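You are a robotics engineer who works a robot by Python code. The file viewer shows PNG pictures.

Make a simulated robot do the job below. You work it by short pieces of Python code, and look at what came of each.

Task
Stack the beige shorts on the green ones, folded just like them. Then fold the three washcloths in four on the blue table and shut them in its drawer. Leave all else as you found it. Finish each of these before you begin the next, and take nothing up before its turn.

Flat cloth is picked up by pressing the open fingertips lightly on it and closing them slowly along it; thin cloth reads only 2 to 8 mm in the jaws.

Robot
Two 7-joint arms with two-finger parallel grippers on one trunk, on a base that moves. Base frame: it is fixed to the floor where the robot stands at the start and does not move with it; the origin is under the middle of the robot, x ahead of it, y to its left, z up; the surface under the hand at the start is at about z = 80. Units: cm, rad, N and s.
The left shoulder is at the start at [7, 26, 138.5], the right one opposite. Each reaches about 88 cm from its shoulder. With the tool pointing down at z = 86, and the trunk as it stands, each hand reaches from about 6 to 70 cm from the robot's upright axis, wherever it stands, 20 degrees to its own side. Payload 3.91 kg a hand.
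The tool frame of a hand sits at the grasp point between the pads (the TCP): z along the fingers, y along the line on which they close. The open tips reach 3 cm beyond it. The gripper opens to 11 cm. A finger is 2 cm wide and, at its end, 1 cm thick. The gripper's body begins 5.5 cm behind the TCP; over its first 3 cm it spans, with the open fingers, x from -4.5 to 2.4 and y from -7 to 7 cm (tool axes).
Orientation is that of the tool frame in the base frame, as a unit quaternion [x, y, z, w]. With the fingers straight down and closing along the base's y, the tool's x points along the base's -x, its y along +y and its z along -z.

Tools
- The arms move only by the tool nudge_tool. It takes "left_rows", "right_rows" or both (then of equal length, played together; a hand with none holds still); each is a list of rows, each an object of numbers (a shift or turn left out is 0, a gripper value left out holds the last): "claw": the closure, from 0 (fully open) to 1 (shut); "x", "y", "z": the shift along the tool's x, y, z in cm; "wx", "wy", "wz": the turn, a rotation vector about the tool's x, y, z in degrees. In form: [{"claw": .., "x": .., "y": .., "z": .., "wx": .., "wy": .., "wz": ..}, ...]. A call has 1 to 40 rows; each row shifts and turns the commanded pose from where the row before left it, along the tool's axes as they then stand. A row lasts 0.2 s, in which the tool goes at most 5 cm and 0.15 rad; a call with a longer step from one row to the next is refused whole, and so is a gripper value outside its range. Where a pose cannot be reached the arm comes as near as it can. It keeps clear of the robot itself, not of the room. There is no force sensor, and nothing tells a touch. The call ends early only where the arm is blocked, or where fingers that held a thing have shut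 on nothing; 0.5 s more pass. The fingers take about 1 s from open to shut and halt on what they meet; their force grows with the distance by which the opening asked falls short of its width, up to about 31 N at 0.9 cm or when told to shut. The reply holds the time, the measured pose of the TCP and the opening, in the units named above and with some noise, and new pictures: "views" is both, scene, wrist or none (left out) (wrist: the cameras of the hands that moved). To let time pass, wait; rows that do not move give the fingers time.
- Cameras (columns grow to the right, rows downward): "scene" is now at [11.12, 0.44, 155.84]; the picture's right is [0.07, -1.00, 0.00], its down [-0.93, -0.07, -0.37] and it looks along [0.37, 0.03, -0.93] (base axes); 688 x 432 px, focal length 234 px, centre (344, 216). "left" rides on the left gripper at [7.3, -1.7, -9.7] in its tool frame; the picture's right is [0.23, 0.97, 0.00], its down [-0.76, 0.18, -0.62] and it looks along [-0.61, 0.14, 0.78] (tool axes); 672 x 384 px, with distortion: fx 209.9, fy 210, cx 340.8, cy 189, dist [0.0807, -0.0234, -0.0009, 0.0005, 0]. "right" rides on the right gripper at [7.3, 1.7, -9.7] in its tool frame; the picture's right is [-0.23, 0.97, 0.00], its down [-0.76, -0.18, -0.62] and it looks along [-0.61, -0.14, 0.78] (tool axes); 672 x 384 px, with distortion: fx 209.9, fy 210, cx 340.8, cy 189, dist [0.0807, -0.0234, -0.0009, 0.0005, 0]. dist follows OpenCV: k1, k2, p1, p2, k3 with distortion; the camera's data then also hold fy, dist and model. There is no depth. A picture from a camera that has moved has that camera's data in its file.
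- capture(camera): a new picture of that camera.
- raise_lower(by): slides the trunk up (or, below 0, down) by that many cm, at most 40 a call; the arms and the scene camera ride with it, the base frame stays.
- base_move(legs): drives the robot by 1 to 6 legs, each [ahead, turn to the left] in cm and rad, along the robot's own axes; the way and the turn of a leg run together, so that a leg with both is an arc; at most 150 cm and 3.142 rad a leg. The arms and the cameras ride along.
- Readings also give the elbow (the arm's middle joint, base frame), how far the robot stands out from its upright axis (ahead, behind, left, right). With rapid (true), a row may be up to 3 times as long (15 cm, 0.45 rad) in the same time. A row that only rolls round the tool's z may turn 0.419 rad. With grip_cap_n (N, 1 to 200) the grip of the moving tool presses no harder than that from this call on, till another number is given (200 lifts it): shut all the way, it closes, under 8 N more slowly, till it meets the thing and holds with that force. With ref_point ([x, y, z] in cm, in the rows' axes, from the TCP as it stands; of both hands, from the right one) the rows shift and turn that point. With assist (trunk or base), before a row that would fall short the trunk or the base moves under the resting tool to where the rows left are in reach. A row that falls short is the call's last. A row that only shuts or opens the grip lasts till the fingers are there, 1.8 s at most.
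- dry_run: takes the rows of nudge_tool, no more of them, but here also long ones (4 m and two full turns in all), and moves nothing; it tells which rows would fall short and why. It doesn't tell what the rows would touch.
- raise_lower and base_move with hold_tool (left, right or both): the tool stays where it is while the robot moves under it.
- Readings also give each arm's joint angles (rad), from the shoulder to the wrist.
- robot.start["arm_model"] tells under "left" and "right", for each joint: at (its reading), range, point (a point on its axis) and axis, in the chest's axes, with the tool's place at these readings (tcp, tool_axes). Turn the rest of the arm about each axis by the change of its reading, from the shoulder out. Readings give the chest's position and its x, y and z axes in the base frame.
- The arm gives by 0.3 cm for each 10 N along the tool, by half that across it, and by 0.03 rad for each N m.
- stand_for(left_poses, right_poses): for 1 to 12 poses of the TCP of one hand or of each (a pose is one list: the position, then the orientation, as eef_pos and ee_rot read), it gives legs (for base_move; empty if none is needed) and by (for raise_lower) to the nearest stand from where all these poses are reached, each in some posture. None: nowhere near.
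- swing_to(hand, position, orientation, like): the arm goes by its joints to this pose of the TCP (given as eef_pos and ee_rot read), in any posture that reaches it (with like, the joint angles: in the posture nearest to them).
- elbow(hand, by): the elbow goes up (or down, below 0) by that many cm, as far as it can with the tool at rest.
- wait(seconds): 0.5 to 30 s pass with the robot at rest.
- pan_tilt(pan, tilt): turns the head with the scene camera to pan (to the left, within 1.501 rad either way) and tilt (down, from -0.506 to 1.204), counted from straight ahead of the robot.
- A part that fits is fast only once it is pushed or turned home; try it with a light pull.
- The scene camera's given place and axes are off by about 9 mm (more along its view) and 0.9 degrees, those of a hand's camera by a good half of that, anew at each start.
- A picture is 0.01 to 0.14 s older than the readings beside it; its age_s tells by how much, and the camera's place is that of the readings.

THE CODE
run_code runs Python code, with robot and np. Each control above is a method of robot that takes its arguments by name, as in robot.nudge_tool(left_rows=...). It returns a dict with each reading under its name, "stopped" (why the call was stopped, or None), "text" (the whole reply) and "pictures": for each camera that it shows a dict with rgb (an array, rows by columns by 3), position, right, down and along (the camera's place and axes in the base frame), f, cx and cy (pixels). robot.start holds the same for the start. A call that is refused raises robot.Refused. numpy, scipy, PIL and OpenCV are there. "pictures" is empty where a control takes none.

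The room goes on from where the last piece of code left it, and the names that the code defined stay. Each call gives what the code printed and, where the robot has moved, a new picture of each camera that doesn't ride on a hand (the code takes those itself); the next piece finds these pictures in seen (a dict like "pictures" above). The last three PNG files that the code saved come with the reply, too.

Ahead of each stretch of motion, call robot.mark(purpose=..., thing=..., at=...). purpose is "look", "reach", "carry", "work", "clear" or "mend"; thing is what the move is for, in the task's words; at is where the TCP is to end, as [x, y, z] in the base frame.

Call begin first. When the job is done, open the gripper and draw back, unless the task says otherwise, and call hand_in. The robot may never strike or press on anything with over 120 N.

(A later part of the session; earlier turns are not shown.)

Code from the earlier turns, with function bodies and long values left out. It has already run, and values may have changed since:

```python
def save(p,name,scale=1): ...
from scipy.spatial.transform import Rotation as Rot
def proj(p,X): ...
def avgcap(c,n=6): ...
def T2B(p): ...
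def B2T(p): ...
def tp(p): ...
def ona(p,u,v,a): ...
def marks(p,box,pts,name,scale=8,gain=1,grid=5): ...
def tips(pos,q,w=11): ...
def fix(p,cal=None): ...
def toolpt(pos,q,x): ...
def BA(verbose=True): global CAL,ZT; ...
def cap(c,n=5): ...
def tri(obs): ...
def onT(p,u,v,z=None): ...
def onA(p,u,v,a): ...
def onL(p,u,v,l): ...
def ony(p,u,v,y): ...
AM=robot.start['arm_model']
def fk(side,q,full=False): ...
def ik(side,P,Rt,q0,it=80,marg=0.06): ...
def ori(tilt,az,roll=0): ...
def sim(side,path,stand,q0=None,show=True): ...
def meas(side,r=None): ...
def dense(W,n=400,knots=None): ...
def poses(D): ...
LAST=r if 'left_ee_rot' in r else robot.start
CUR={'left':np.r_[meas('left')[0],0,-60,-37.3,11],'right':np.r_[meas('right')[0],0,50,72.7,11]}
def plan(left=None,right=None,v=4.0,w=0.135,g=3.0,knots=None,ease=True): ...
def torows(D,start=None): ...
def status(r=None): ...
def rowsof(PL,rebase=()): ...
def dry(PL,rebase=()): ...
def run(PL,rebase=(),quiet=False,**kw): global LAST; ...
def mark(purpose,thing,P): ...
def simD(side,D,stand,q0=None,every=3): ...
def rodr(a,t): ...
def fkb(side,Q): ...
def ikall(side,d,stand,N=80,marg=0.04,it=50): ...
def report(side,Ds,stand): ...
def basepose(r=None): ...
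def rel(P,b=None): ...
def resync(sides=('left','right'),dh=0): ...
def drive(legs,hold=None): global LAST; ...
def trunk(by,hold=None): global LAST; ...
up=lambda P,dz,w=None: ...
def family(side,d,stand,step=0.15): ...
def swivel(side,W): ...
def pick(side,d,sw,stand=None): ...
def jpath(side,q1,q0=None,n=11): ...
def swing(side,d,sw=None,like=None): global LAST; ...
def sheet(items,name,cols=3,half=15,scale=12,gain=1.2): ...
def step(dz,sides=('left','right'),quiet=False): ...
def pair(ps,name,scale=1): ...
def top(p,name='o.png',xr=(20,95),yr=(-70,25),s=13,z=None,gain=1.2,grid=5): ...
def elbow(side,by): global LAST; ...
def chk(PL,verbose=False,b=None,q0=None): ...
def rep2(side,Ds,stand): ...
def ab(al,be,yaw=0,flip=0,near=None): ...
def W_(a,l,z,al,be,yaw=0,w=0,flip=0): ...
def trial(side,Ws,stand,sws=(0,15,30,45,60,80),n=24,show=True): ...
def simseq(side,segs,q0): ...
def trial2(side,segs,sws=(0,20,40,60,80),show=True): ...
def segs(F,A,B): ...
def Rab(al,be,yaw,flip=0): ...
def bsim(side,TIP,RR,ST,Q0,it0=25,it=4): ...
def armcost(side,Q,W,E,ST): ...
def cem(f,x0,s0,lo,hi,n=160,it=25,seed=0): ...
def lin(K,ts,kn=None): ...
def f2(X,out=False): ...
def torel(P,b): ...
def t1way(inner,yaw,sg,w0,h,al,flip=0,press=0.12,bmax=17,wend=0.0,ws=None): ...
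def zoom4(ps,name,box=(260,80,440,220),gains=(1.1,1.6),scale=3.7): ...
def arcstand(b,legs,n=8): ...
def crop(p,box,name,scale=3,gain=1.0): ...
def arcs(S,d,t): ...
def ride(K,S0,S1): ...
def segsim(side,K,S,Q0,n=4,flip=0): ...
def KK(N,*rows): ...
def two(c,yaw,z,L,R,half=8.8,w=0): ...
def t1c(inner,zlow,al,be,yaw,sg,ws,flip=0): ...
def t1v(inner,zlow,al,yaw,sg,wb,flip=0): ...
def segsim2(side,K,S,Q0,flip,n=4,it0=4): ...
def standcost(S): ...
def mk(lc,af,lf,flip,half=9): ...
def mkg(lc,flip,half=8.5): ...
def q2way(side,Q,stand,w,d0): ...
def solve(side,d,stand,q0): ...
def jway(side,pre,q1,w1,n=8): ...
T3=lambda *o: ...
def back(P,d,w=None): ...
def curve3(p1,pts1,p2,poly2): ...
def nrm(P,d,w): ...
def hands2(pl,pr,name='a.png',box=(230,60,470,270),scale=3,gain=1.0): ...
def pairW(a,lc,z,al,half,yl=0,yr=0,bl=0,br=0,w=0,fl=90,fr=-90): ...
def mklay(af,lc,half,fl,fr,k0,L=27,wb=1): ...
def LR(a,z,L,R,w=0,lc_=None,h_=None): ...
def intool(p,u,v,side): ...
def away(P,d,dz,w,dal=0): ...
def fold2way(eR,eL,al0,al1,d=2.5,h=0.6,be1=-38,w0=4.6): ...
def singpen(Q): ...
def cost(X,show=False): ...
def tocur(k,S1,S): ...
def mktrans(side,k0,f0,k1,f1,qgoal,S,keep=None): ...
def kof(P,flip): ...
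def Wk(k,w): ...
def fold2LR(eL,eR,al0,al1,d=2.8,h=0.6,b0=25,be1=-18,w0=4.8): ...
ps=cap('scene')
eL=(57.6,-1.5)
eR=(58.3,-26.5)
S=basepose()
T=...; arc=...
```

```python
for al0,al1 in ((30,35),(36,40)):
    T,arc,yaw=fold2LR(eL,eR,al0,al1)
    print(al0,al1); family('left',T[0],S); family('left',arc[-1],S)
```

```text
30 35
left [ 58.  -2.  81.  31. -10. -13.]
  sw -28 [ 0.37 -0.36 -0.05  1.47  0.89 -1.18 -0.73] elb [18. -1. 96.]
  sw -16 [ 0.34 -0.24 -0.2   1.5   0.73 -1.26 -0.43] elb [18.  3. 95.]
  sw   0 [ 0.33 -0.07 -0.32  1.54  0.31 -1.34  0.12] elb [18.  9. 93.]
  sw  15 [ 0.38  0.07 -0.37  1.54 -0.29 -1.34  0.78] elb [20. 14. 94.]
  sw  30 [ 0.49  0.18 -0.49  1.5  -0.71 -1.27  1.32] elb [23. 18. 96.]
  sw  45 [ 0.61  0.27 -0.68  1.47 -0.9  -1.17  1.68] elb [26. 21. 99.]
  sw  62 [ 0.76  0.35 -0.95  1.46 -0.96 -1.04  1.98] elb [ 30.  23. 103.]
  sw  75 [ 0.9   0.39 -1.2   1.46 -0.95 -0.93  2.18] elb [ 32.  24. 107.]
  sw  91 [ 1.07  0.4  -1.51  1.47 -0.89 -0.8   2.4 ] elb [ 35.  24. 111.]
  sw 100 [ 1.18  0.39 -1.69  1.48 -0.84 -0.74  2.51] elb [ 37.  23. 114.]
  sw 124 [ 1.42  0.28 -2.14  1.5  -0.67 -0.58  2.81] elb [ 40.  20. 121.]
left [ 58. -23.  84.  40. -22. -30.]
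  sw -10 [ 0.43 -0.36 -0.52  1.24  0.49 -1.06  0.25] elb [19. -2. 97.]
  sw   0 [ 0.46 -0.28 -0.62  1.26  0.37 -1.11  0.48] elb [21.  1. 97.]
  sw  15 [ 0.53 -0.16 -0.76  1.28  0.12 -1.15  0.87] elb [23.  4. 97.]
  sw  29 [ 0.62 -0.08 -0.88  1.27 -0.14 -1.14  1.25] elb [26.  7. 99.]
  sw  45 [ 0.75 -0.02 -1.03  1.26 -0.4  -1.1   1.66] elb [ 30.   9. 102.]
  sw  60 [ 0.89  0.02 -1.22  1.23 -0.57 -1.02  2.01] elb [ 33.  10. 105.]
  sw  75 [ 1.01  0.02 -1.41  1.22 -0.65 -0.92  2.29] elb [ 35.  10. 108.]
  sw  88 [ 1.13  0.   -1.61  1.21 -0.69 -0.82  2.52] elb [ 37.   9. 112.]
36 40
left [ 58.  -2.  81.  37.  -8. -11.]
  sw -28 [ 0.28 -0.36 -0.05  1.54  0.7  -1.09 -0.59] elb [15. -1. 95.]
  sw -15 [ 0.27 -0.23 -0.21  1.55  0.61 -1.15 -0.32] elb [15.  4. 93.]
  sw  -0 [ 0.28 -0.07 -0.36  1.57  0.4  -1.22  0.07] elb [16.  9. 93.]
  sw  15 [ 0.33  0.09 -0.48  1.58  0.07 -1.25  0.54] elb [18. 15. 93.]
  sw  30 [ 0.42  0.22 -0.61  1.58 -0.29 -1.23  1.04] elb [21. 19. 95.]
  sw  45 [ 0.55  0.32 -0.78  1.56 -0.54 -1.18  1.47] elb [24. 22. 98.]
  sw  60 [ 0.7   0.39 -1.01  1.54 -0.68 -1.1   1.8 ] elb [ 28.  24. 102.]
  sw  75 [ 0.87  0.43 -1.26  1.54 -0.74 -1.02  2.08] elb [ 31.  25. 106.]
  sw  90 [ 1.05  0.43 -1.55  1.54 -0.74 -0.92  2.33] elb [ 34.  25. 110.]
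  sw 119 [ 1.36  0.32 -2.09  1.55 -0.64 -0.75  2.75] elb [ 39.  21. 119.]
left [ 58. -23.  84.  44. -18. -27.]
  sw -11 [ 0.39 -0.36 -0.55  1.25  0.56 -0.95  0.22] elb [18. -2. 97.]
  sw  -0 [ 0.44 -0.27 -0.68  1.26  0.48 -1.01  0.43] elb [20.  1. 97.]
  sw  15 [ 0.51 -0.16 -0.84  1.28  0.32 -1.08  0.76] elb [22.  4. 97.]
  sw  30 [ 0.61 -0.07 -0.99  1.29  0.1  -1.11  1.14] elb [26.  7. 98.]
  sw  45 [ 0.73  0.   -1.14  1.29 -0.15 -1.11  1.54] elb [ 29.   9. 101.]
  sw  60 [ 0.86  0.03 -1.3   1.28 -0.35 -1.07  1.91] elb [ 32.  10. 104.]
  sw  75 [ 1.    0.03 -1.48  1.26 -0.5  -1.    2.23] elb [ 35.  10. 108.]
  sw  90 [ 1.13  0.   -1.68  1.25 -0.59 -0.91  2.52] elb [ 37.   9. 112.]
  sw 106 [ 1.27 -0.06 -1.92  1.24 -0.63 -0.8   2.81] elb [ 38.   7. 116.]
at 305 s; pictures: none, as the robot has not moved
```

```python
T,arc,yaw=fold2LR(eL,eR,36,40,d=2.8,h=0.6,b0=22,be1=-18,w0=4.8)
k1=kof(up(T[0],3.0),0); print(k1.round(1))
k0=[48.5,-1,87,50,-6,-10]
qg=np.array([0.72,0.40,-1.05,1.58,-0.66,-1.12,1.85])
def keepL(D,W):
    RR=Rab(D[...,3],D[...,4],D[...,5])@Rot.from_euler('z',D[...,6].reshape(-1,1),degrees=True).as_matrix().reshape(D.shape[0],D.shape[1],3,3)
    cam=D[...,:3]+RR@np.array([8.3,-1.7,-13.7])
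    return np.maximum(0,87-cam[...,2].min(1))**2*0.3
f=mktrans('left',k0,85,k1,0,qg,S,keepL)
c,x=cem(f,np.zeros(14),[2,2,2,10,15,20]*2+[15,15],-np.array([8,8,4,35,45,60]*2+[50,50]),np.array([8,8,10,35,45,60]*2+[50,50]),n=200,it=25)
print(c); KL=f(x[None],True); print(KL.round(0))
# right hand aside
fr=mktrans('right',[48.5,-27,87,53,3,8],-85,[42,-39,100,60,0,0],0,np.array([0.2,0.15,-0.5,2.0,0.2,-1.0,0.3]),S)
KR=fr(np.zeros((1,14)),True)
```

```text
[57.6 -1.9 83.7 36.  -6.8  1.6]
0.6297248812434884
   [ 48.  -1.  87.  50.  -6. -10.  85.] [ 0.1   0.29 -0.64  2.06  0.3  -1.17 -1.12] [10. 22. 92.] 0.0
   [ 46.   1.  88.  57. -11. -14.  70.] [-0.06  0.32 -0.42  2.15 -0.05 -0.95 -0.65] [ 4. 24. 92.] 0.0
   [ 44.   2.  90.  65. -16. -18.  55.] [-0.17  0.41 -0.34  2.19 -0.14 -0.71 -0.25] [ 0. 28. 93.] 0.0
   [ 46.   2.  89.  58. -18. -20.  44.] [-0.02  0.52 -0.37  2.16 -0.4  -0.78  0.29] [ 6. 31. 95.] 0.0
   [ 49.   1.  88.  45. -19. -20.  35.] [ 0.33  0.57 -0.48  2.02 -0.93 -0.8   0.99] [17. 32. 98.] 0.0
   [ 52.   0.  87.  36. -18. -17.  25.] [ 0.53  0.49 -0.54  1.84 -1.19 -0.81  1.36] [ 23.  29. 100.] 0.0
   [ 55.  -1.  86.  36. -12.  -8.  13.] [ 0.53  0.38 -0.56  1.74 -1.07 -1.06  1.51] [24. 25. 98.] 0.0
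   [58. -2. 84. 36. -7.  2.  0.] [ 0.55  0.29 -0.67  1.61 -0.74 -1.25  1.55] [25. 21. 98.] 0.0
[[ 48.  -1.  87.  50.  -6. -10.  85.]
 [ 44.   3.  90.  67. -18. -20.  50.]
 [ 51.   1.  88.  36. -19. -20.  30.]
 [ 58.  -2.  84.  36.  -7.   2.   0.]]
   [ 48. -27.  87.  53.   3.   8. -85.] [ 0.14  0.3  -0.71  2.01  0.35 -1.1  -1.19] [  8. -48.  92.] 0.0
   [ 48. -29.  89.  54.   3.   7. -73.] [ 0.09  0.28 -0.65  2.09  0.42 -1.13 -1.11] [  6. -47.  92.] 0.0
   [ 47. -30.  91.  55.   2.   6. -61.] [ 0.05  0.25 -0.59  2.17  0.5  -1.16 -1.03] [  5. -46.  91.] 0.0
   [ 46. -32.  93.  56.   2.   5. -49.] [ 0.02  0.22 -0.53  2.24  0.58 -1.19 -0.97] [  3. -45.  91.] 0.0
   [ 45. -34.  94.  57.   1.   3. -36.] [-0.01  0.16 -0.47  2.31  0.68 -1.22 -0.95] [  3. -43.  90.] 0.0
   [ 44. -36.  96.  58.   1.   2. -24.] [-0.04  0.04 -0.37  2.39  0.78 -1.26 -1.  ] [  2. -39.  90.] 0.01
   [ 43. -37.  98.  59.   0.   1. -12.] [-0.04 -0.18 -0.17  2.45  0.77 -1.32 -1.07] [  2. -31.  91.] 0.02
   [ 42. -39. 100.  60.   0.   0.   0.] [-0.01 -0.38  0.05  2.49  0.62 -1.4  -0.99] [  4. -25.  93.] 0.89
at 305 s; pictures: none, as the robot has not moved
```

```python
def R7(D):
    sh=D.shape[:-1]
    return Rab(D[...,3],D[...,4],D[...,5])@Rot.from_euler('z',D[...,6].reshape(-1,1),degrees=True).as_matrix().reshape(sh+(3,3))
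def gsim(side,K,S,q0,n=5,it0=3):
    """K (N,m,7); S (4,) or (N,4) or (N,m,4)"""
    N,m=K.shape[:2]; ts=np.linspace(0,m-1,(m-1)*n+1); D=lin(K,ts); S=np.asarray(S,float)
    ST=np.tile(S,(N,len(ts),1)) if S.ndim==1 else (np.repeat(S[:,None],len(ts),1) if S.ndim==2 else lin(S,ts))
    RR=R7(D); q0=np.asarray(q0,float); Q0=np.tile(q0,(N,1)) if q0.ndim==1 else q0
    Q,W,E_=bsim(side,D[...,:3],RR,ST,Q0,it0=it0,it=3)
    cam=D[...,:3]+RR@np.array([8.3,-1.7 if side=='left' else 1.7,-13.7])
    c=armcost(side,Q[:,1:],W[:,1:],E_[:,1:],ST[:,1:])+np.maximum(0,0.05-Q[:,2:,1].min(1))**2*30
    return dict(c=c,Q=Q,W=W,E=E_,D=D,cam=cam,RR=RR)
def gshow(o,n=5):
    for q,w,e,d,cm in list(zip(o['Q'][0],o['W'][0],o['E'][0],o['D'][0],o['cam'][0]))[::n]: print('  ',d.round(0),q.round(2),'elb',w[3].round(0),'wr',w[5].round(0),'cam',cm.round(0),round(e,2))
def turnlen(o): 
    RR=o['RR']; tr=np.einsum('nkij,nkij->nk',RR[:,1:],RR[:,:-1]); return np.degrees(np.arccos(np.clip((tr-1)/2,-1,1))).sum(1)
def waylen(o): return np.linalg.norm(np.diff(o['D'][...,:3],axis=1),axis=2).sum(1)
qL=np.array(LAST['left_joint angles']); qR=np.array(LAST['right_joint angles'])
def cL(X,show=False):
    N=len(X); x=X.T; al0,al1=x[14],x[15]
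    K=KK(N,k0+[85],[50+x[0],-1+x[1],88+x[2],48+x[3],-6+x[4],-6+x[5],57+x[12]],[54+x[6],-1.5+x[7],87+x[8],42+x[9],-7+x[10],-2+x[11],28+x[13]],[57.6,-1.9,83.7,al0,-7,1.6,0],[57.7,-4,81,al0,-22,1.6,0],[58,-15,88.6,(al0+al1)/2+6,-20,1.6,0],[58.2,-25,82.5,al1,-18,1.6,0])
    o=gsim('left',K,S,qL,6)
    if show: gshow(o,6); return K[0]
    return o['c']+np.maximum(0,86.5-o['cam'][:,:18,2].min(1))**2*0.3+turnlen(o)*2e-3+waylen(o)*5e-3+2e-3*((al0-33)**2+(al1-36)**2)
c,x=cem(cL,np.r_[np.zeros(14),34,38],[2,2,2,10,15,20]*2+[15,15,4,4],np.r_[-np.array([8,8,2,35,45,60]*2+[50,50]),20,20],np.r_[np.array([8,8,10,35,45,60]*2+[50,50]),41,43],n=200,it=30)
print(c); KL=cL(x[None],True)
def cR(X,show=False):
    N=len(X); x=X.T; K=KK(N,[48.5,-27,87,53,3,8,-85],[x[0],x[1],x[2],x[3],x[4],x[5],x[6]],[x[7],x[8],x[9],x[10],x[11],x[12],0])
    o=gsim('right',K,S,qR,8)
    if show: gshow(o,4); return K[0]
    return o['c']+turnlen(o)*2e-3+waylen(o)*5e-3+np.maximum(0,0.12-o['Q'][:,-1,1])**2*30
c,x=cem(cR,[50,-32,96,60,0,0,-45,55,-42,103,75,0,0],[2,2,2,10,10,10,15,4,3,3,10,10,10],[40,-36,95,30,-40,-40,-85,45,-48,100,40,-40,-40],[60,-27,105,100,40,40,0,68,-40,112,115,40,40],n=200,it=20)
print(c); KR=cR(x[None],True)
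```

```text
1.8114380143481184
   [ 48.  -1.  87.  50.  -6. -10.  85.] [ 0.1   0.29 -0.64  2.06  0.3  -1.17 -1.12] elb [10. 22. 92.] wr [ 32.   3. 101.] cam [38. 10. 93.] 0.0
   [ 42.   1.  92.  70. -19. -28.  45.] [-0.2   0.47 -0.27  2.24 -0.34 -0.56  0.07] elb [ 0. 30. 94.] wr [25. 13. 99.] cam [30. 12. 89.] 0.0
   [ 46.   1.  92.  38. -28. -25.  40.] [ 0.51  0.7  -0.55  2.07 -1.15 -0.51  1.27] elb [ 21.  36. 103.] wr [ 37.  14. 107.] cam [36. 13. 96.] 0.0
   [58. -2. 84. 28. -7.  2.  0.] [ 0.73  0.27 -0.71  1.46 -1.24 -1.13  2.03] elb [ 30.  21. 102.] wr [ 47.   0. 103.] cam [44. -3. 92.] 0.0
   [ 58.  -4.  81.  28. -22.   2.   0.] [ 0.63  0.34 -0.72  1.46 -0.89 -0.85  1.83] elb [ 27.  23. 100.] wr [47.  3. 99.] cam [44. -3. 89.] 0.0
   [ 58. -15.  89.  41. -20.   2.   0.] [ 0.72  0.19 -0.98  1.59 -0.51 -1.18  1.79] elb [ 29.  17. 101.] wr [ 43. -10. 104.] cam [ 43. -15.  94.] 0.0
   [ 58. -25.  82.  43. -18.   2.   0.] [ 0.83 -0.04 -1.34  1.18 -0.16 -1.05  1.76] elb [ 31.   8. 103.] wr [ 43. -20.  98.] cam [ 43. -26.  87.] 0.0
0.1912367074270317
   [ 48. -27.  87.  53.   3.   8. -85.] [ 0.14  0.3  -0.71  2.01  0.35 -1.1  -1.19] elb [  8. -48.  92.] wr [ 31. -30. 100.] cam [ 37. -37.  93.] 0.0
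   [ 49. -31.  91.  60.   0.   6. -67.] [ 0.09  0.3  -0.61  2.11  0.44 -1.04 -1.06] elb [  6. -48.  92.] wr [ 30. -33. 102.] cam [ 36. -40.  94.] 0.0
   [ 50. -35.  96.  67.  -2.   4. -50.] [ 0.05  0.33 -0.51  2.18  0.42 -0.97 -0.8 ] elb [  4. -50.  92.] wr [ 29. -36. 104.] cam [ 35. -42.  95.] 0.0
   [ 50. -38.  98.  67. -21.  10. -25.] [ 0.07  0.35 -0.46  2.22  0.42 -1.01 -0.72] elb [  5. -50.  92.] wr [ 30. -38. 106.] cam [ 35. -43.  96.] 0.0
   [ 51. -40. 100.  66. -40.  15.   0.] [ 0.08  0.39 -0.42  2.23  0.4  -0.98 -0.58] elb [  5. -52.  93.] wr [ 30. -40. 107.] cam [ 35. -44.  97.] 0.0
at 305 s; pictures: none, as the robot has not moved
```

```python
family('left',CUR['left'],S)
def swq(side,d,stand,sw):
    Q,W,e=ikall(side,d,stand,N=600)
    sh=W[:,1]; u=W[:,5]-sh; u/=np.linalg.norm(u,axis=1)[:,None]; dn=np.array([0,0,-1.])-u*(-u[:,2:3]); dn/=np.linalg.norm(dn,axis=1)[:,None]
    out=np.cross(u,dn)*(1 if side=='left' else -1); ee=W[:,3]-sh
    s_=np.degrees(np.arctan2((ee*out).sum(1),(ee*dn).sum(1))); i=np.abs(s_-sw).argmin(); return Q[i],W[i,3],s_[i]
for sw in (55,65,75):
    q,el,s_=swq('left',CUR['left'],S,sw); print(s_,el.round(0))
    K=np.array([[k0+[85],[57.6,-1.9,84.5,35,-7,1.6,0],[57.7,-4,81,35,-22,1.6,0],[58,-15,88.6,43,-20,1.6,0],[58.2,-25,82.5,39,-18,1.6,0]]],float)
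    gshow(gsim('left',K,S,q,8),4)
```

```text
left [ 49.  -1.  87.  50. -15.  77.]
  sw -28 [-0.08 -0.36 -0.02  2.06  0.16 -1.13 -1.91] elb [ 3.  0. 93.]
  sw -15 [-0.07 -0.18 -0.18  2.06  0.21 -1.14 -1.72] elb [ 3.  6. 91.]
  sw  -0 [-0.03  0.01 -0.35  2.06  0.25 -1.15 -1.49] elb [ 5. 13. 90.]
  sw  16 [ 0.05  0.21 -0.54  2.06  0.29 -1.16 -1.24] elb [ 8. 20. 91.]
  sw  30 [ 0.16  0.37 -0.74  2.06  0.3  -1.18 -1.  ] elb [12. 25. 93.]
  sw  45 [ 0.32  0.51 -0.97  2.06  0.3  -1.19 -0.74] elb [16. 29. 96.]
  sw  60 [ 0.53  0.62 -1.24  2.06  0.27 -1.21 -0.46] elb [ 21.  32. 100.]
  sw  74 [ 0.75  0.67 -1.52  2.06  0.23 -1.22 -0.18] elb [ 26.  33. 105.]
  sw  90 [ 1.02  0.65 -1.84  2.06  0.15 -1.23  0.16] elb [ 31.  33. 111.]
  sw 105 [ 1.24  0.58 -2.11  2.06  0.05 -1.24  0.48] elb [ 35.  31. 116.]
  sw 120 [ 1.43  0.46 -2.34  2.06 -0.05 -1.24  0.82] elb [ 38.  27. 121.]
55.30441605453826 [19. 31. 99.]
   [ 48.  -1.  87.  50.  -6. -10.  85.] [ 0.46  0.59 -1.15  2.06  0.28 -1.2  -0.55] elb [19. 31. 99.] wr [ 32.   3. 101.] cam [38. 10. 93.] 0.0
   [53. -1. 86. 42. -6. -4. 42.] [ 0.26  0.24 -0.57  1.89 -0.04 -1.3  -0.04] elb [15. 20. 93.] wr [ 38.   1. 102.] cam [39.  5. 90.] 0.0
   [58. -2. 84. 35. -7.  2.  0.] [ 0.33  0.01 -0.42  1.66  0.26 -1.37  0.28] elb [18. 12. 93.] wr [ 45.  -0. 102.] cam [43. -3. 91.] 0.0
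   [ 58.  -3.  83.  35. -14.   2.   0.] [ 0.26 -0.14 -0.16  1.63  0.1  -1.26  0.22] elb [15.  7. 93.] wr [ 45.   1. 100.] cam [43. -3. 89.] 0.0
   [ 58.  -4.  81.  35. -22.   2.   0.] [ 0.24 -0.28  0.1   1.58 -0.11 -1.18  0.19] elb [14.  3. 93.] wr [45.  2. 98.] cam [43. -4. 88.] 0.0
   [ 58. -10.  85.  39. -21.   2.   0.] [ 0.26 -0.23 -0.23  1.62  0.19 -1.16  0.22] elb [15.  4. 93.] wr [ 44.  -4. 101.] cam [ 43. -10.  90.] 0.0
   [ 58. -15.  89.  43. -20.   2.   0.] [ 0.35 -0.19 -0.55  1.59  0.52 -1.15  0.24] elb [18.  4. 94.] wr [ 43. -10. 104.] cam [ 43. -16.  93.] 0.0
   [ 58. -20.  86.  41. -19.   2.   0.] [ 0.39 -0.27 -0.59  1.39  0.53 -1.06  0.28] elb [18.  1. 96.] wr [ 44. -15. 101.] cam [ 43. -20.  91.] 0.0
   [ 58. -25.  82.  39. -18.   2.   0.] [ 0.44 -0.37 -0.6   1.14  0.5  -0.94  0.34] elb [19. -3. 98.] wr [ 44. -20.  99.] cam [ 43. -25.  88.] 0.0
65.12849073899542 [ 23.  33. 102.]
   [ 48.  -1.  87.  50.  -6. -10.  85.] [ 0.61  0.64 -1.34  2.06  0.26 -1.21 -0.36] elb [ 23.  33. 102.] wr [ 32.   3. 101.] cam [38. 10. 93.] 0.0
   [53. -1. 86. 42. -6. -4. 42.] [ 0.32  0.31 -0.62  1.89 -0.24 -1.3   0.23] elb [17. 23. 94.] wr [ 38.   1. 102.] cam [39.  5. 90.] 0.0
   [58. -2. 84. 35. -7.  2.  0.] [ 0.35  0.06 -0.42  1.67  0.02 -1.37  0.53] elb [19. 14. 93.] wr [ 45.  -0. 102.] cam [43. -3. 91.] 0.0
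   [ 58.  -3.  83.  35. -14.   2.   0.] [ 0.28 -0.06 -0.21  1.63 -0.1  -1.26  0.48] elb [16. 10. 93.] wr [ 45.   1. 100.] cam [43. -3. 89.] 0.0
   [ 58.  -4.  81.  35. -22.   2.   0.] [ 0.25 -0.18  0.    1.58 -0.27 -1.16  0.46] elb [15.  6. 93.] wr [45.  2. 98.] cam [43. -4. 88.] 0.0
   [ 58. -10.  85.  39. -21.   2.   0.] [ 0.28 -0.12 -0.33  1.62  0.05 -1.17  0.49] elb [16.  7. 93.] wr [ 44.  -4. 101.] cam [ 43. -10.  90.] 0.0
   [ 58. -15.  89.  43. -20.   2.   0.] [ 0.4  -0.08 -0.66  1.6   0.37 -1.19  0.53] elb [20.  8. 94.] wr [ 43. -10. 104.] cam [ 43. -16.  93.] 0.0
   [ 58. -20.  86.  41. -19.   2.   0.] [ 0.44 -0.17 -0.72  1.4   0.4  -1.11  0.56] elb [20.  4. 96.] wr [ 44. -15. 101.] cam [ 43. -20.  91.] 0.0
   [ 58. -25.  82.  39. -18.   2.   0.] [ 0.49 -0.27 -0.74  1.16  0.39 -1.01  0.61] elb [21.  0. 98.] wr [ 44. -20.  99.] cam [ 43. -25.  88.] 0.0
74.92722905396748 [ 26.  33. 105.]
   [ 48.  -1.  87.  50.  -6. -10.  85.] [ 0.77  0.67 -1.54  2.06  0.22 -1.22 -0.16] elb [ 26.  33. 105.] wr [ 32.   3. 101.] cam [38. 10. 93.] 0.0
   [53. -1. 86. 42. -6. -4. 42.] [ 0.4   0.38 -0.71  1.88 -0.44 -1.28  0.53] elb [20. 25. 96.] wr [ 38.   1. 102.] cam [39.  5. 90.] 0.0
   [58. -2. 84. 35. -7.  2.  0.] [ 0.38  0.11 -0.43  1.66 -0.25 -1.37  0.82] elb [20. 16. 94.] wr [ 45.  -0. 102.] cam [43. -3. 91.] 0.0
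   [ 58.  -3.  83.  35. -14.   2.   0.] [ 0.32  0.04 -0.28  1.63 -0.33 -1.25  0.8 ] elb [18. 13. 93.] wr [ 45.   1. 100.] cam [43. -3. 89.] 0.0
   [ 58.  -4.  81.  35. -22.   2.   0.] [ 0.28 -0.03 -0.14  1.57 -0.43 -1.12  0.8 ] elb [16. 11. 93.] wr [45.  2. 98.] cam [43. -4. 88.] 0.0
   [ 58. -10.  85.  39. -21.   2.   0.] [ 0.33 -0.   -0.43  1.62 -0.12 -1.16  0.81] elb [18. 11. 93.] wr [ 44.  -4. 101.] cam [ 43. -10.  90.] 0.0
   [ 58. -15.  89.  43. -20.   2.   0.] [ 0.46  0.02 -0.75  1.61  0.17 -1.22  0.84] elb [22. 11. 95.] wr [ 43. -10. 104.] cam [ 43. -16.  93.] 0.0
   [ 58. -20.  86.  41. -19.   2.   0.] [ 0.51 -0.07 -0.84  1.42  0.22 -1.15  0.87] elb [23.  8. 96.] wr [ 44. -15. 101.] cam [ 43. -20.  91.] 0.0
   [ 58. -25.  82.  39. -18.   2.   0.] [ 0.56 -0.19 -0.88  1.17  0.23 -1.06  0.9 ] elb [24.  3. 98.] wr [ 44. -20.  99.] cam [ 43. -25.  88.] 0.0
at 305 s; pictures: none, as the robot has not moved
```

```python
H=W_(57.3,-1.9,87,35,-7,1.6,4.8,0)
for sw in (60,70,80):
    q,el,s_=swq('left',H,S,sw); print(s_,el.round(0),q.round(2))
    K=np.array([[[57.3,-1.9,87,35,-7,1.6,0],[57.6,-1.9,81,35,-7,1.6,0],[57.7,-4,81,35,-22,1.6,0],[58,-15,88.6,43,-20,1.6,0],[58.2,-25,82.5,39,-18,1.6,0]]],float)
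    gshow(gsim('left',K,S,q,8),8)
```

```text
59.90096006037963 [ 31.  23. 104.] [ 0.79  0.35 -0.87  1.63 -1.23 -1.15  2.21]
   [57. -2. 87. 35. -7.  2.  0.] [ 0.79  0.35 -0.87  1.63 -1.23 -1.15  2.21] elb [ 31.  23. 104.] wr [ 45.  -0. 105.] cam [43. -3. 94.] 0.0
   [58. -2. 81. 35. -7.  2.  0.] [ 0.77  0.4  -1.08  1.53 -0.78 -1.06  1.96] elb [ 30.  25. 103.] wr [45. -0. 99.] cam [43. -3. 88.] 0.0
   [ 58.  -4.  81.  35. -22.   2.   0.] [ 0.72  0.46 -1.07  1.56 -0.57 -0.83  1.92] elb [ 28.  27. 103.] wr [45.  2. 98.] cam [43. -4. 88.] 0.0
   [ 58. -15.  89.  43. -20.   2.   0.] [ 0.81  0.23 -1.14  1.59 -0.5  -1.16  1.94] elb [ 31.  18. 103.] wr [ 43. -10. 104.] cam [ 43. -16.  93.] 0.0
   [ 58. -25.  82.  39. -18.   2.   0.] [ 0.87 -0.04 -1.3   1.16 -0.35 -1.02  1.89] elb [ 32.   8. 104.] wr [ 44. -20.  99.] cam [ 43. -25.  88.] 0.0
70.0697229032951 [ 33.  24. 107.] [ 0.9   0.4  -1.06  1.63 -1.19 -1.07  2.35]
   [57. -2. 87. 35. -7.  2.  0.] [ 0.9   0.4  -1.06  1.63 -1.19 -1.07  2.35] elb [ 33.  24. 107.] wr [ 45.  -0. 105.] cam [43. -3. 94.] 0.0
   [58. -2. 81. 35. -7.  2.  0.] [ 0.86  0.42 -1.22  1.53 -0.79 -1.01  2.09] elb [ 31.  25. 106.] wr [45. -0. 99.] cam [43. -3. 88.] 0.0
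   [ 58.  -4.  81.  35. -22.   2.   0.] [ 0.8   0.49 -1.22  1.56 -0.54 -0.79  2.03] elb [ 29.  27. 105.] wr [45.  2. 98.] cam [43. -4. 88.] 0.0
   [ 58. -15.  89.  43. -20.   2.   0.] [ 0.88  0.25 -1.23  1.59 -0.57 -1.13  2.09] elb [ 33.  19. 105.] wr [ 43. -10. 104.] cam [ 43. -16.  93.] 0.0
   [ 58. -25.  82.  39. -18.   2.   0.] [ 0.92 -0.04 -1.37  1.15 -0.42 -1.    2.02] elb [ 33.   8. 106.] wr [ 44. -20.  99.] cam [ 43. -25.  88.] 0.0
79.58252709842019 [ 34.  25. 110.] [ 1.01  0.42 -1.24  1.64 -1.14 -0.99  2.46]
   [57. -2. 87. 35. -7.  2.  0.] [ 1.01  0.42 -1.24  1.64 -1.14 -0.99  2.46] elb [ 34.  25. 110.] wr [ 45.  -0. 105.] cam [43. -3. 94.] 0.0
   [58. -2. 81. 35. -7.  2.  0.] [ 0.95  0.43 -1.37  1.53 -0.79 -0.96  2.22] elb [ 33.  25. 108.] wr [45. -0. 99.] cam [43. -3. 88.] 0.0
   [ 58.  -4.  81.  35. -22.   2.   0.] [ 0.9   0.5  -1.38  1.56 -0.51 -0.76  2.14] elb [ 31.  28. 107.] wr [45.  2. 98.] cam [43. -4. 88.] 0.0
   [ 58. -15.  89.  43. -20.   2.   0.] [ 0.97  0.26 -1.33  1.58 -0.62 -1.1   2.25] elb [ 34.  19. 107.] wr [ 43. -10. 104.] cam [ 43. -16.  93.] 0.0
   [ 58. -25.  82.  39. -18.   2.   0.] [ 0.97 -0.04 -1.45  1.14 -0.48 -0.96  2.16] elb [ 34.   7. 107.] wr [ 44. -20.  99.] cam [ 43. -25.  88.] 0.0
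at 305 s; pictures: none, as the robot has not moved
```

```python
H=W_(57.0,-1.9,87,36,-7,1.6,4.8,0)
qH,el,s_=swq('left',H,S,65); print(qH.round(2)); jpath('left',qH)
```

```text
[ 0.84  0.39 -0.97  1.65 -1.19 -1.13  2.28]
tip [48.4 -0.9 87. ] cam [38.   9.9 93.1] wr [ 32.    3.5 101.1] elb [ 9.5 22.5 91.7]
tip [49.6 -3.4 87.6] cam [38.7  7.4 92.4] wr [ 33.4   2.  101.5] elb [12.1 22.6 92.3]
tip [50.6 -5.5 87.8] cam [39.2  5.1 91.8] wr [ 34.7   0.6 101.8] elb [14.6 22.7 93.1]
tip [51.4 -7.2 87.9] cam [39.3  3.  91.2] wr [ 35.9  -0.5 102. ] elb [17.1 22.9 94.1]
tip [52.  -8.3 87.7] cam [39.4  1.2 90.9] wr [ 37.   -1.4 102.2] elb [19.5 23.  95.2]
tip [52.7 -8.7 87.4] cam [39.3 -0.3 90.7] wr [ 38.1  -1.9 102.4] elb [21.7 23.2 96.5]
tip [53.3 -8.6 87. ] cam [39.4 -1.5 90.8] wr [ 39.2  -2.2 102.6] elb [23.9 23.3 98. ]
tip [54.1 -7.8 86.7] cam [39.6 -2.4 91.1] wr [ 40.3  -2.1 102.9] elb [26.  23.5 99.6]
tip [54.9 -6.4 86.5] cam [40.  -3.  91.6] wr [ 41.5  -1.7 103.3] elb [ 27.9  23.7 101.3]
tip [55.9 -4.4 86.6] cam [40.9 -3.3 92.4] wr [ 42.7  -1.1 103.9] elb [ 29.7  23.8 103.2]
tip [57.  -1.9 87. ] cam [42.3 -3.2 93.4] wr [ 44.   -0.1 104.7] elb [ 31.4  24.  105.2]
at 305 s; pictures: none, as the robot has not moved
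```

```python
T,arc,yaw=fold2LR(eL,eR,35,39,d=2.8,h=0.6,b0=22,be1=-18,w0=4.8)
mark('reach','teal washcloth',T[0])
try:
    swing('left',H,like=qH)
    PL=plan(left=[up(T[0],3.5),up(T[0],1.2)],right=[W_(50,-34,96,64,-3,4,3.5,-50),W_(53,-41,101,70,-20,8,3.5,-10)])
    ok=chk(PL); r=dry(PL)
except robot.Refused as e: print('refused',e)
```

```text
left tip [57.01 -1.88 87.01] err [0.01 0.02 0.01] rot [-0.2  0.1  0.2] w 3.59 elb [ 31.  24. 105.] q [ 0.82  0.38 -0.95  1.65 -1.19 -1.13  2.26]
right tip [ 48.46 -26.96  87.02] err [-0.04  0.04  0.02] rot [-0.1 -0.1 -0.1] w 3.34 elb [  8. -48.  92.] q [ 0.14  0.3  -0.72  2.02  0.37 -1.1  -1.21]
base [ -5.5 -12.5] -2.7 chest z 128.07 t 309.5 stopped None
left n 9 err 0.0 elbow l 24..25 zmin 104 end [ 30.  25. 104.] wrist lmin -0 amax 46 camz 88.5 j2min 0.38 margin j5 0.29 qend [ 0.81  0.41 -1.11  1.55 -0.85 -1.06  2.04]
right n 9 err 0.0 elbow l -56..-47 zmin 92 end [  8. -56.  95.] wrist lmin -44 amax 32 camz 92.9 j2min 0.26 margin j4 0.30 qend [ 0.16  0.49 -0.4   2.19  0.18 -1.01 -0.11]
rows 9
every row is in reach
at 310 s; pictures: scene
```

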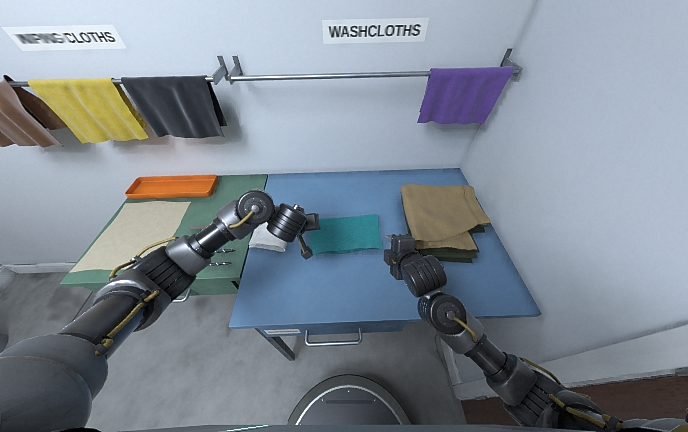

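```python
pl=cap('left'); save(pl,'a.png',1.5); top(pl,'o.png',xr=(45,72),yr=(-30,12),s=22,z=80.5,gain=1.0)
PL=plan(left=[up(T[0],3.5),up(T[0],1.2)],right=[W_(50,-34,95,64,-3,6,3.5,-58),W_(52,-39,100,68,-14,12,3.5,-32)])
ok=chk(PL)
```

```text
left n 7 err 0.0 elbow l 24..25 zmin 104 end [ 30.  25. 104.] wrist lmin -0 amax 46 camz 88.5 j2min 0.38 margin j5 0.30 qend [ 0.81  0.41 -1.11  1.55 -0.84 -1.06  2.04]
right n 7 err 0.0 elbow l -59..-48 zmin 92 end [  8. -59.  97.] wrist lmin -46 amax 32 camz 92.9 j2min 0.30 margin j4 0.31 qend [ 0.19  0.58 -0.44  2.2  -0.03 -1.   -0.15]
  !! near the side wall
at 310 s; pictures: a.png, o.png
```

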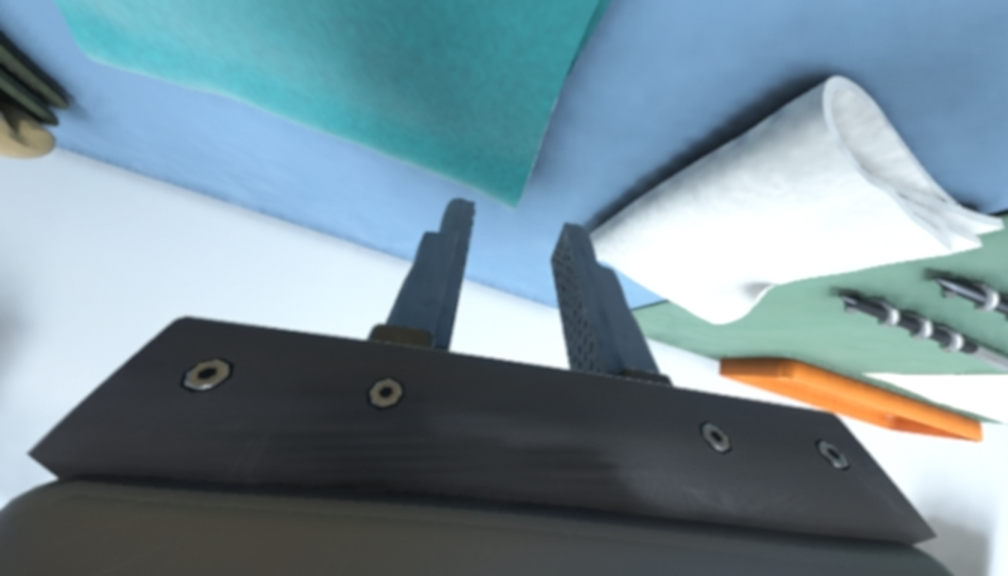

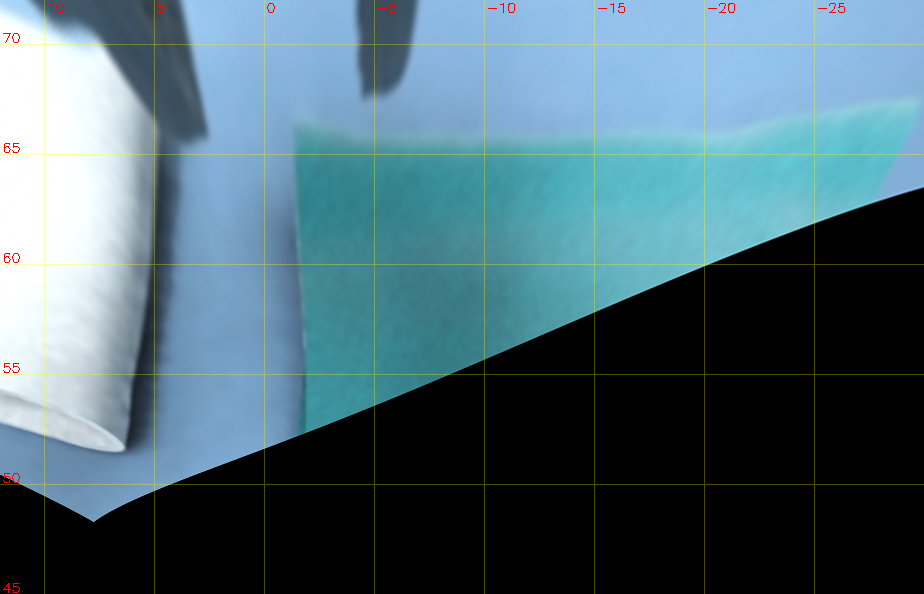

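```python
print(KR.round(1))
eL=(57.5,-1.6)
T,arc,yaw=fold2LR(eL,eR,35,39,d=2.8,h=0.6,b0=22,be1=-18,w0=4.8)
PL=plan(left=[up(T[0],3.5),up(T[0],0.8)],right=[Wk(KR[1],3.5),Wk(KR[2],3.5)])
ok=chk(PL); r=dry(PL)
if ok and 'every row' in r['text']:
    run(PL); pl=cap('left'); save(pl,'a.png',1.5)
```

```text
[[ 48.5 -27.   87.   53.    3.    8.  -85. ]
 [ 49.6 -35.1  95.5  67.4  -2.4   4.4 -49.5]
 [ 50.8 -40.  100.   66.1 -40.   15.1   0. ]]
left n 8 err 0.0 elbow l 24..25 zmin 104 end [ 30.  25. 104.] wrist lmin -0 amax 46 camz 88.1 j2min 0.38 margin j5 0.29 qend [ 0.81  0.41 -1.12  1.54 -0.82 -1.06  2.03]
right n 8 err 0.0 elbow l -52..-48 zmin 92 end [  5. -52.  93.] wrist lmin -41 amax 31 camz 92.9 j2min 0.30 margin j4 0.28 qend [ 0.07  0.38 -0.41  2.23  0.4  -0.98 -0.59]
rows 8
every row is in reach
left tip [57.56 -2.01 81.5 ] err [ 0.04  0.   -0.01] rot [-0.  -0.1  0.1] w 4.79 elb [ 30.  25. 104.] q [ 0.8   0.41 -1.11  1.54 -0.81 -1.06  2.02]
right tip [ 50.69 -39.98 100.06] err [-0.06  0.02  0.06] rot [-0.1 -0.2 -0.1] w 3.34 elb [  5. -51.  93.] q [ 0.07  0.37 -0.41  2.24  0.41 -0.98 -0.61]
base [ -5.5 -12.5] -2.7 chest z 128.07 t 311.6 stopped None
at 312 s; pictures: scene, a.png
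```

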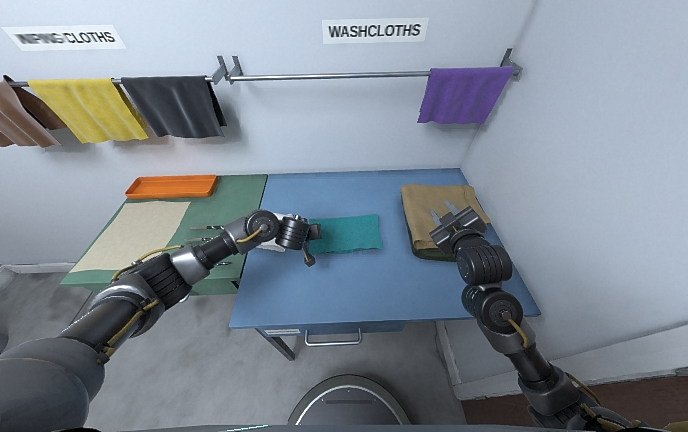

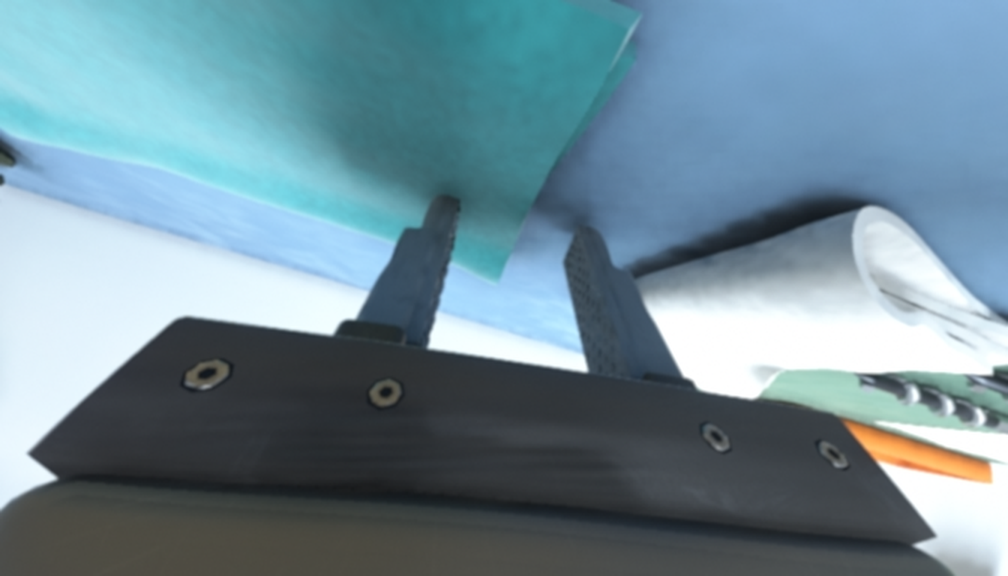

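```python
run(plan(left=[T[0]],v=1,ease=False))
PL=plan(left=T[1:],g=0.5,v=1,ease=False)
run(PL); pl=cap('left'); save(pl,'a.png',1.5)
```

```text
left tip [57.55 -2.04 80.91] err [ 0.04 -0.03  0.2 ] rot [-0.1 -0.3  0.1] w 4.79 elb [ 30.  25. 104.] q [ 0.8   0.41 -1.13  1.53 -0.77 -1.05  1.99]
right tip [ 50.66 -39.97 100.09] err [-0.1   0.03  0.09] rot [-0.2 -0.4 -0.2] w 3.34 elb [  5. -51.  93.] q [ 0.07  0.37 -0.41  2.23  0.41 -0.98 -0.61]
base [ -5.5 -12.5] -2.7 chest z 128.08 t 312.3 stopped None
left tip [57.51 -4.1  80.95] err [-0.07  0.02  0.07] rot [0.2 0.2 0.3] w 0.62 elb [ 28.  27. 103.] q [ 0.75  0.47 -1.13  1.56 -0.56 -0.83  1.98]
right tip [ 50.65 -39.97 100.08] err [-0.11  0.03  0.08] rot [-0.2 -0.4 -0.2] w 3.34 elb [  5. -51.  93.] q [ 0.07  0.37 -0.41  2.24  0.41 -0.98 -0.62]
base [ -5.5 -12.5] -2.7 chest z 127.99 t 314.6 stopped None
at 315 s; pictures: scene, a.png
```

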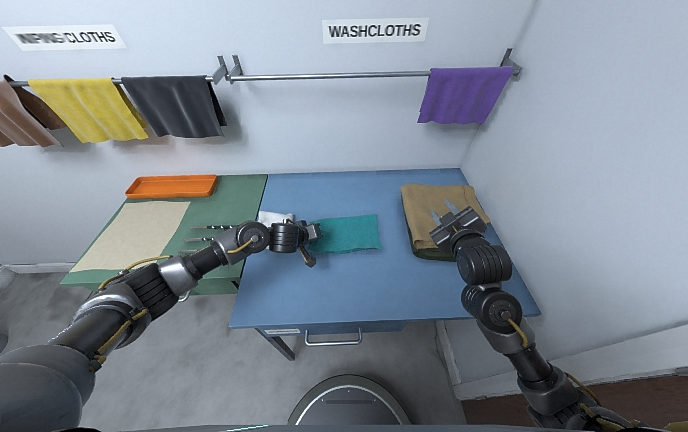

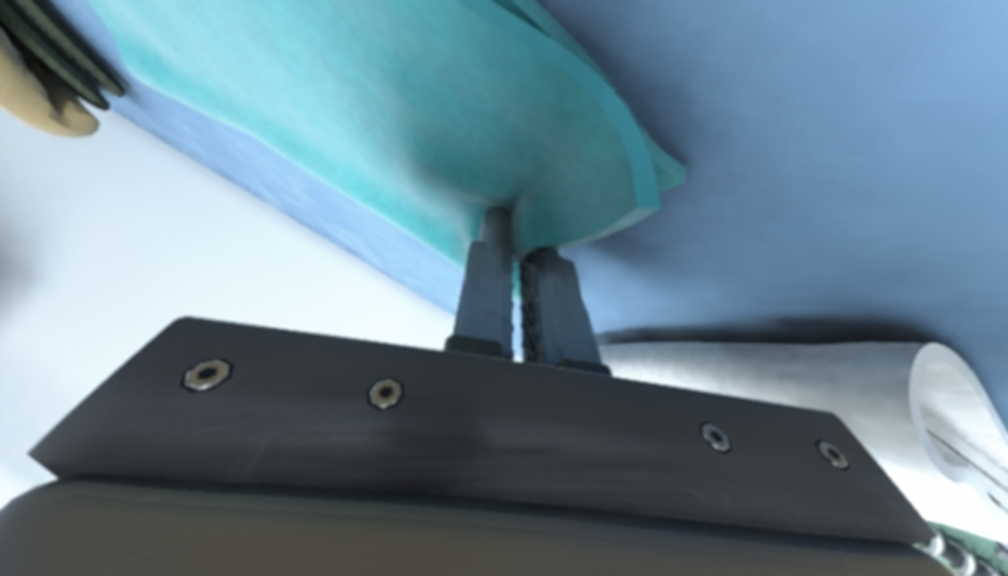

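```python
mark('work','teal washcloth',arc[-1])
PL=plan(left=arc[:3],v=3.0)
ok=chk(PL); r=dry(PL)
if ok and 'every row' in r['text']:
    run(PL); pl=cap('left'); save(pl,'a.png',1.5); ps=cap('scene'); top(ps,'o.png',xr=(40,75),yr=(-40,22),s=16)
```

```text
left n 6 err 0.0 elbow l 18..27 zmin 103 end [ 32.  18. 104.] wrist lmin -10 amax 45 camz 87.5 j2min 0.24 margin j2 0.64 qend [ 0.85  0.24 -1.19  1.59 -0.54 -1.15  2.03]
rows 6
every row is in reach
left tip [ 57.97 -15.07  88.64] err [ 0.04 -0.06  0.04] rot [-0.1 -0.  -0.1] w 0.48 elb [ 32.  18. 104.] q [ 0.86  0.24 -1.2   1.59 -0.54 -1.15  2.03]
right tip [ 50.71 -39.95 100.04] err [-0.05  0.05  0.04] rot [-0.1 -0.2 -0.1] w 3.34 elb [  5. -51.  93.] q [ 0.07  0.37 -0.41  2.23  0.41 -0.98 -0.61]
base [ -5.5 -12.5] -2.7 chest z 128.06 t 316.3 stopped None
at 317 s; pictures: scene, a.png, o.png
```

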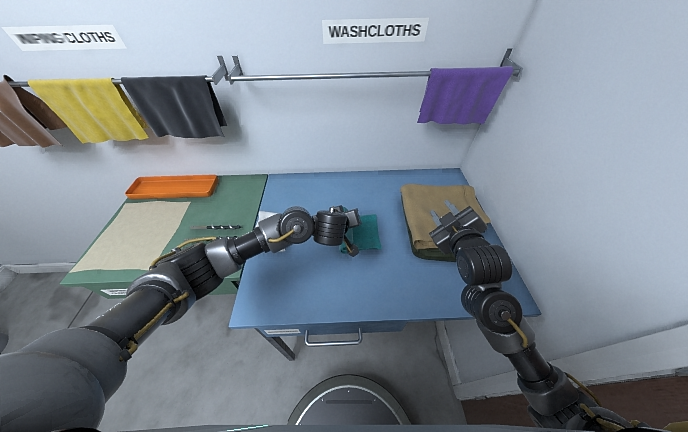

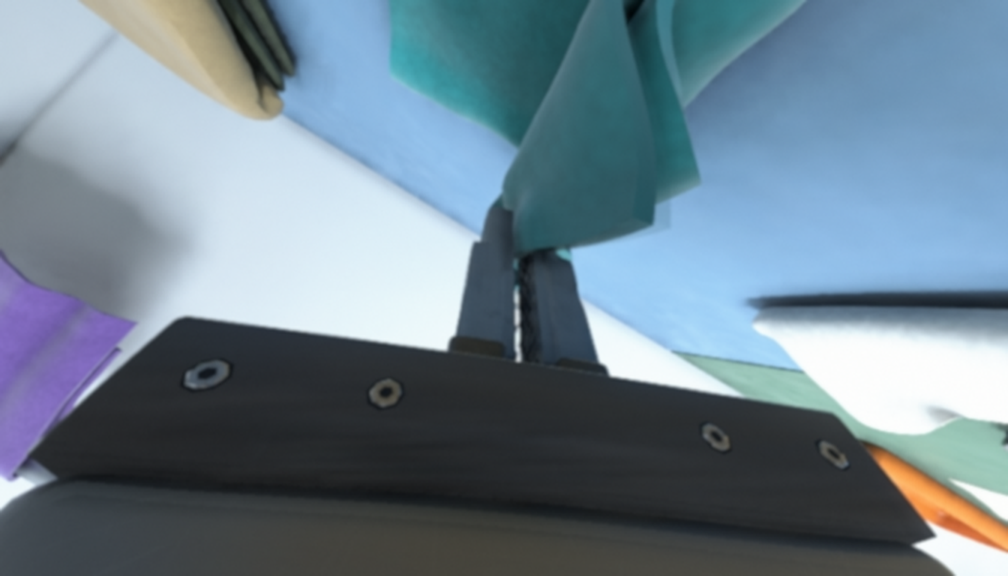

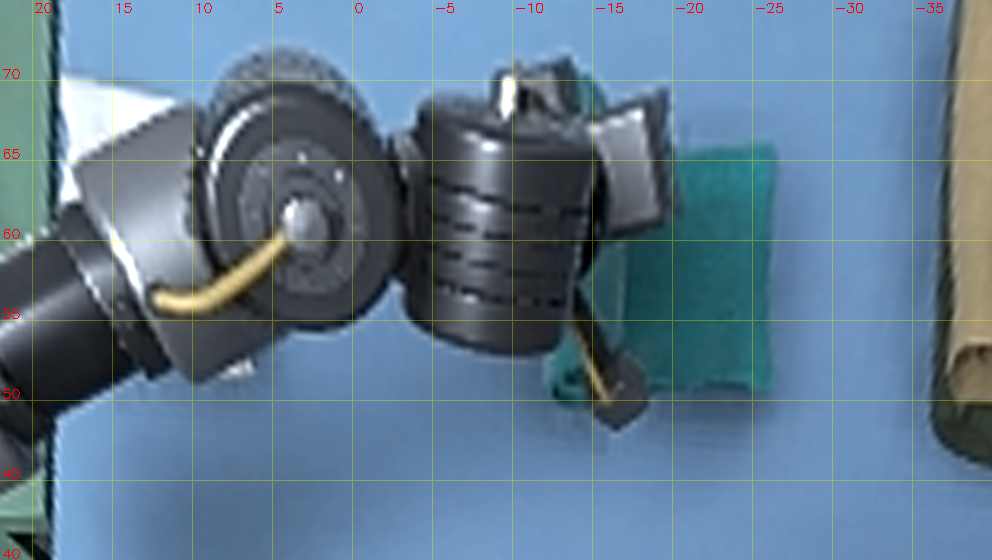

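```python
way=[W_(58.05,-20.2,86.4,43,-16,1.6),W_(58.1,-23.3,84.0,40,-12,1.6),W_(58.1,-24.8,82.6,39,-10,1.6)]
PL=plan(left=way,v=2.5)
ok=chk(PL); r=dry(PL)
if ok and 'every row' in r['text']:
    run(PL); pl=cap('left'); pr=cap('right'); pair([pl,pr],'a.png',1.2); ps=cap('scene'); top(ps,'o.png',xr=(40,75),yr=(-40,22),s=16,z=81)
```

```text
left n 6 err 0.0 elbow l 5..18 zmin 104 end [ 33.   5. 106.] wrist lmin -22 amax 44 camz 88.2 j2min -0.10 margin j2 0.30 qend [ 0.91 -0.1  -1.32  1.09 -0.48 -1.11  1.94]
rows 6
every row is in reach
left tip [ 58.09 -24.79  82.68] err [-0.01  0.01  0.08] rot [-0.1 -0.3 -0.2] w 0.46 elb [ 33.   5. 106.] q [ 0.92 -0.1  -1.32  1.09 -0.48 -1.11  1.94]
right tip [ 50.69 -39.96 100.06] err [-0.06  0.04  0.06] rot [-0.1 -0.2 -0.1] w 3.34 elb [  5. -51.  93.] q [ 0.07  0.37 -0.41  2.24  0.41 -0.98 -0.62]
base [ -5.5 -12.5] -2.7 chest z 127.99 t 318.2 stopped None
at 318 s; pictures: scene, a.png, o.png
```

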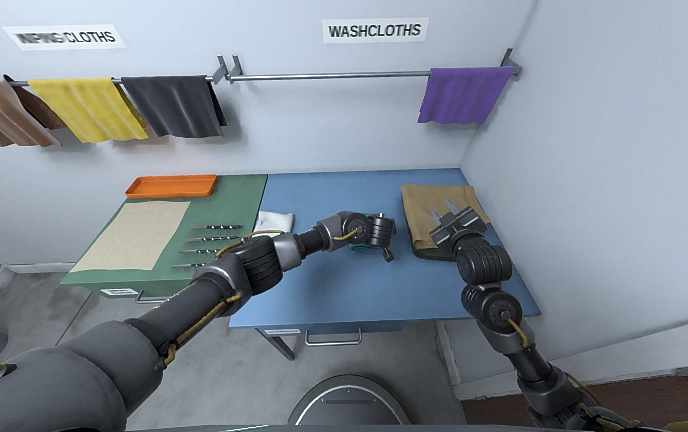

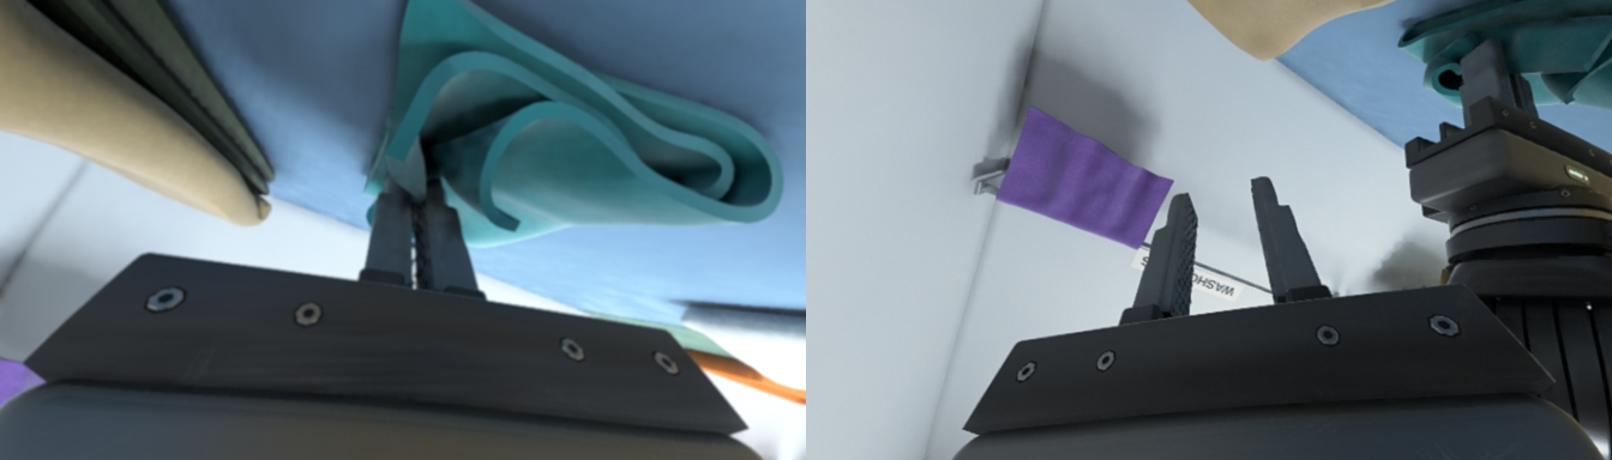

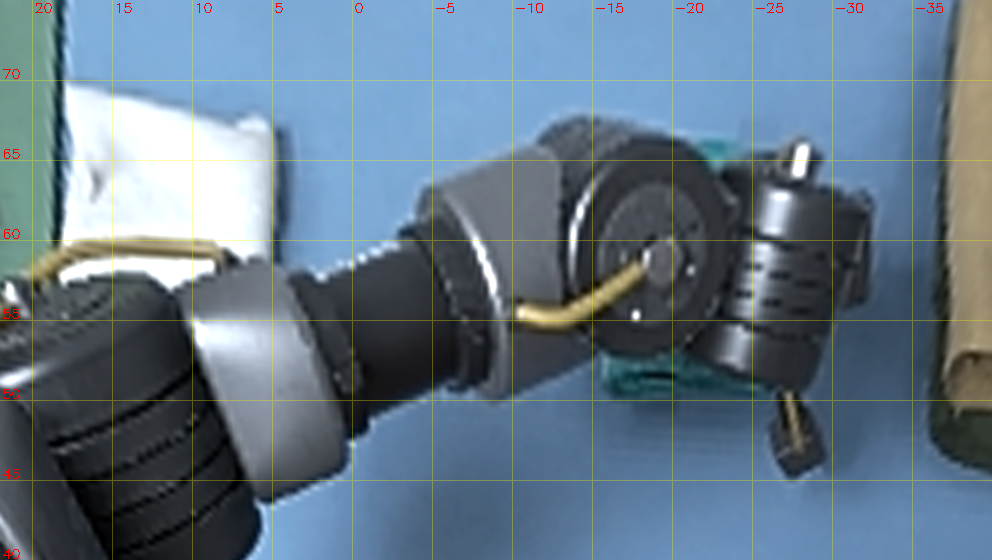

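```python
marks(pl,(270,0,672,240),[],'a.png',scale=3.5,grid=10); marks(pr,(460,0,672,130),[],'b.png',scale=6,grid=10,gain=1.8)
```

```text
at 318 s; pictures: a.png, b.png
```

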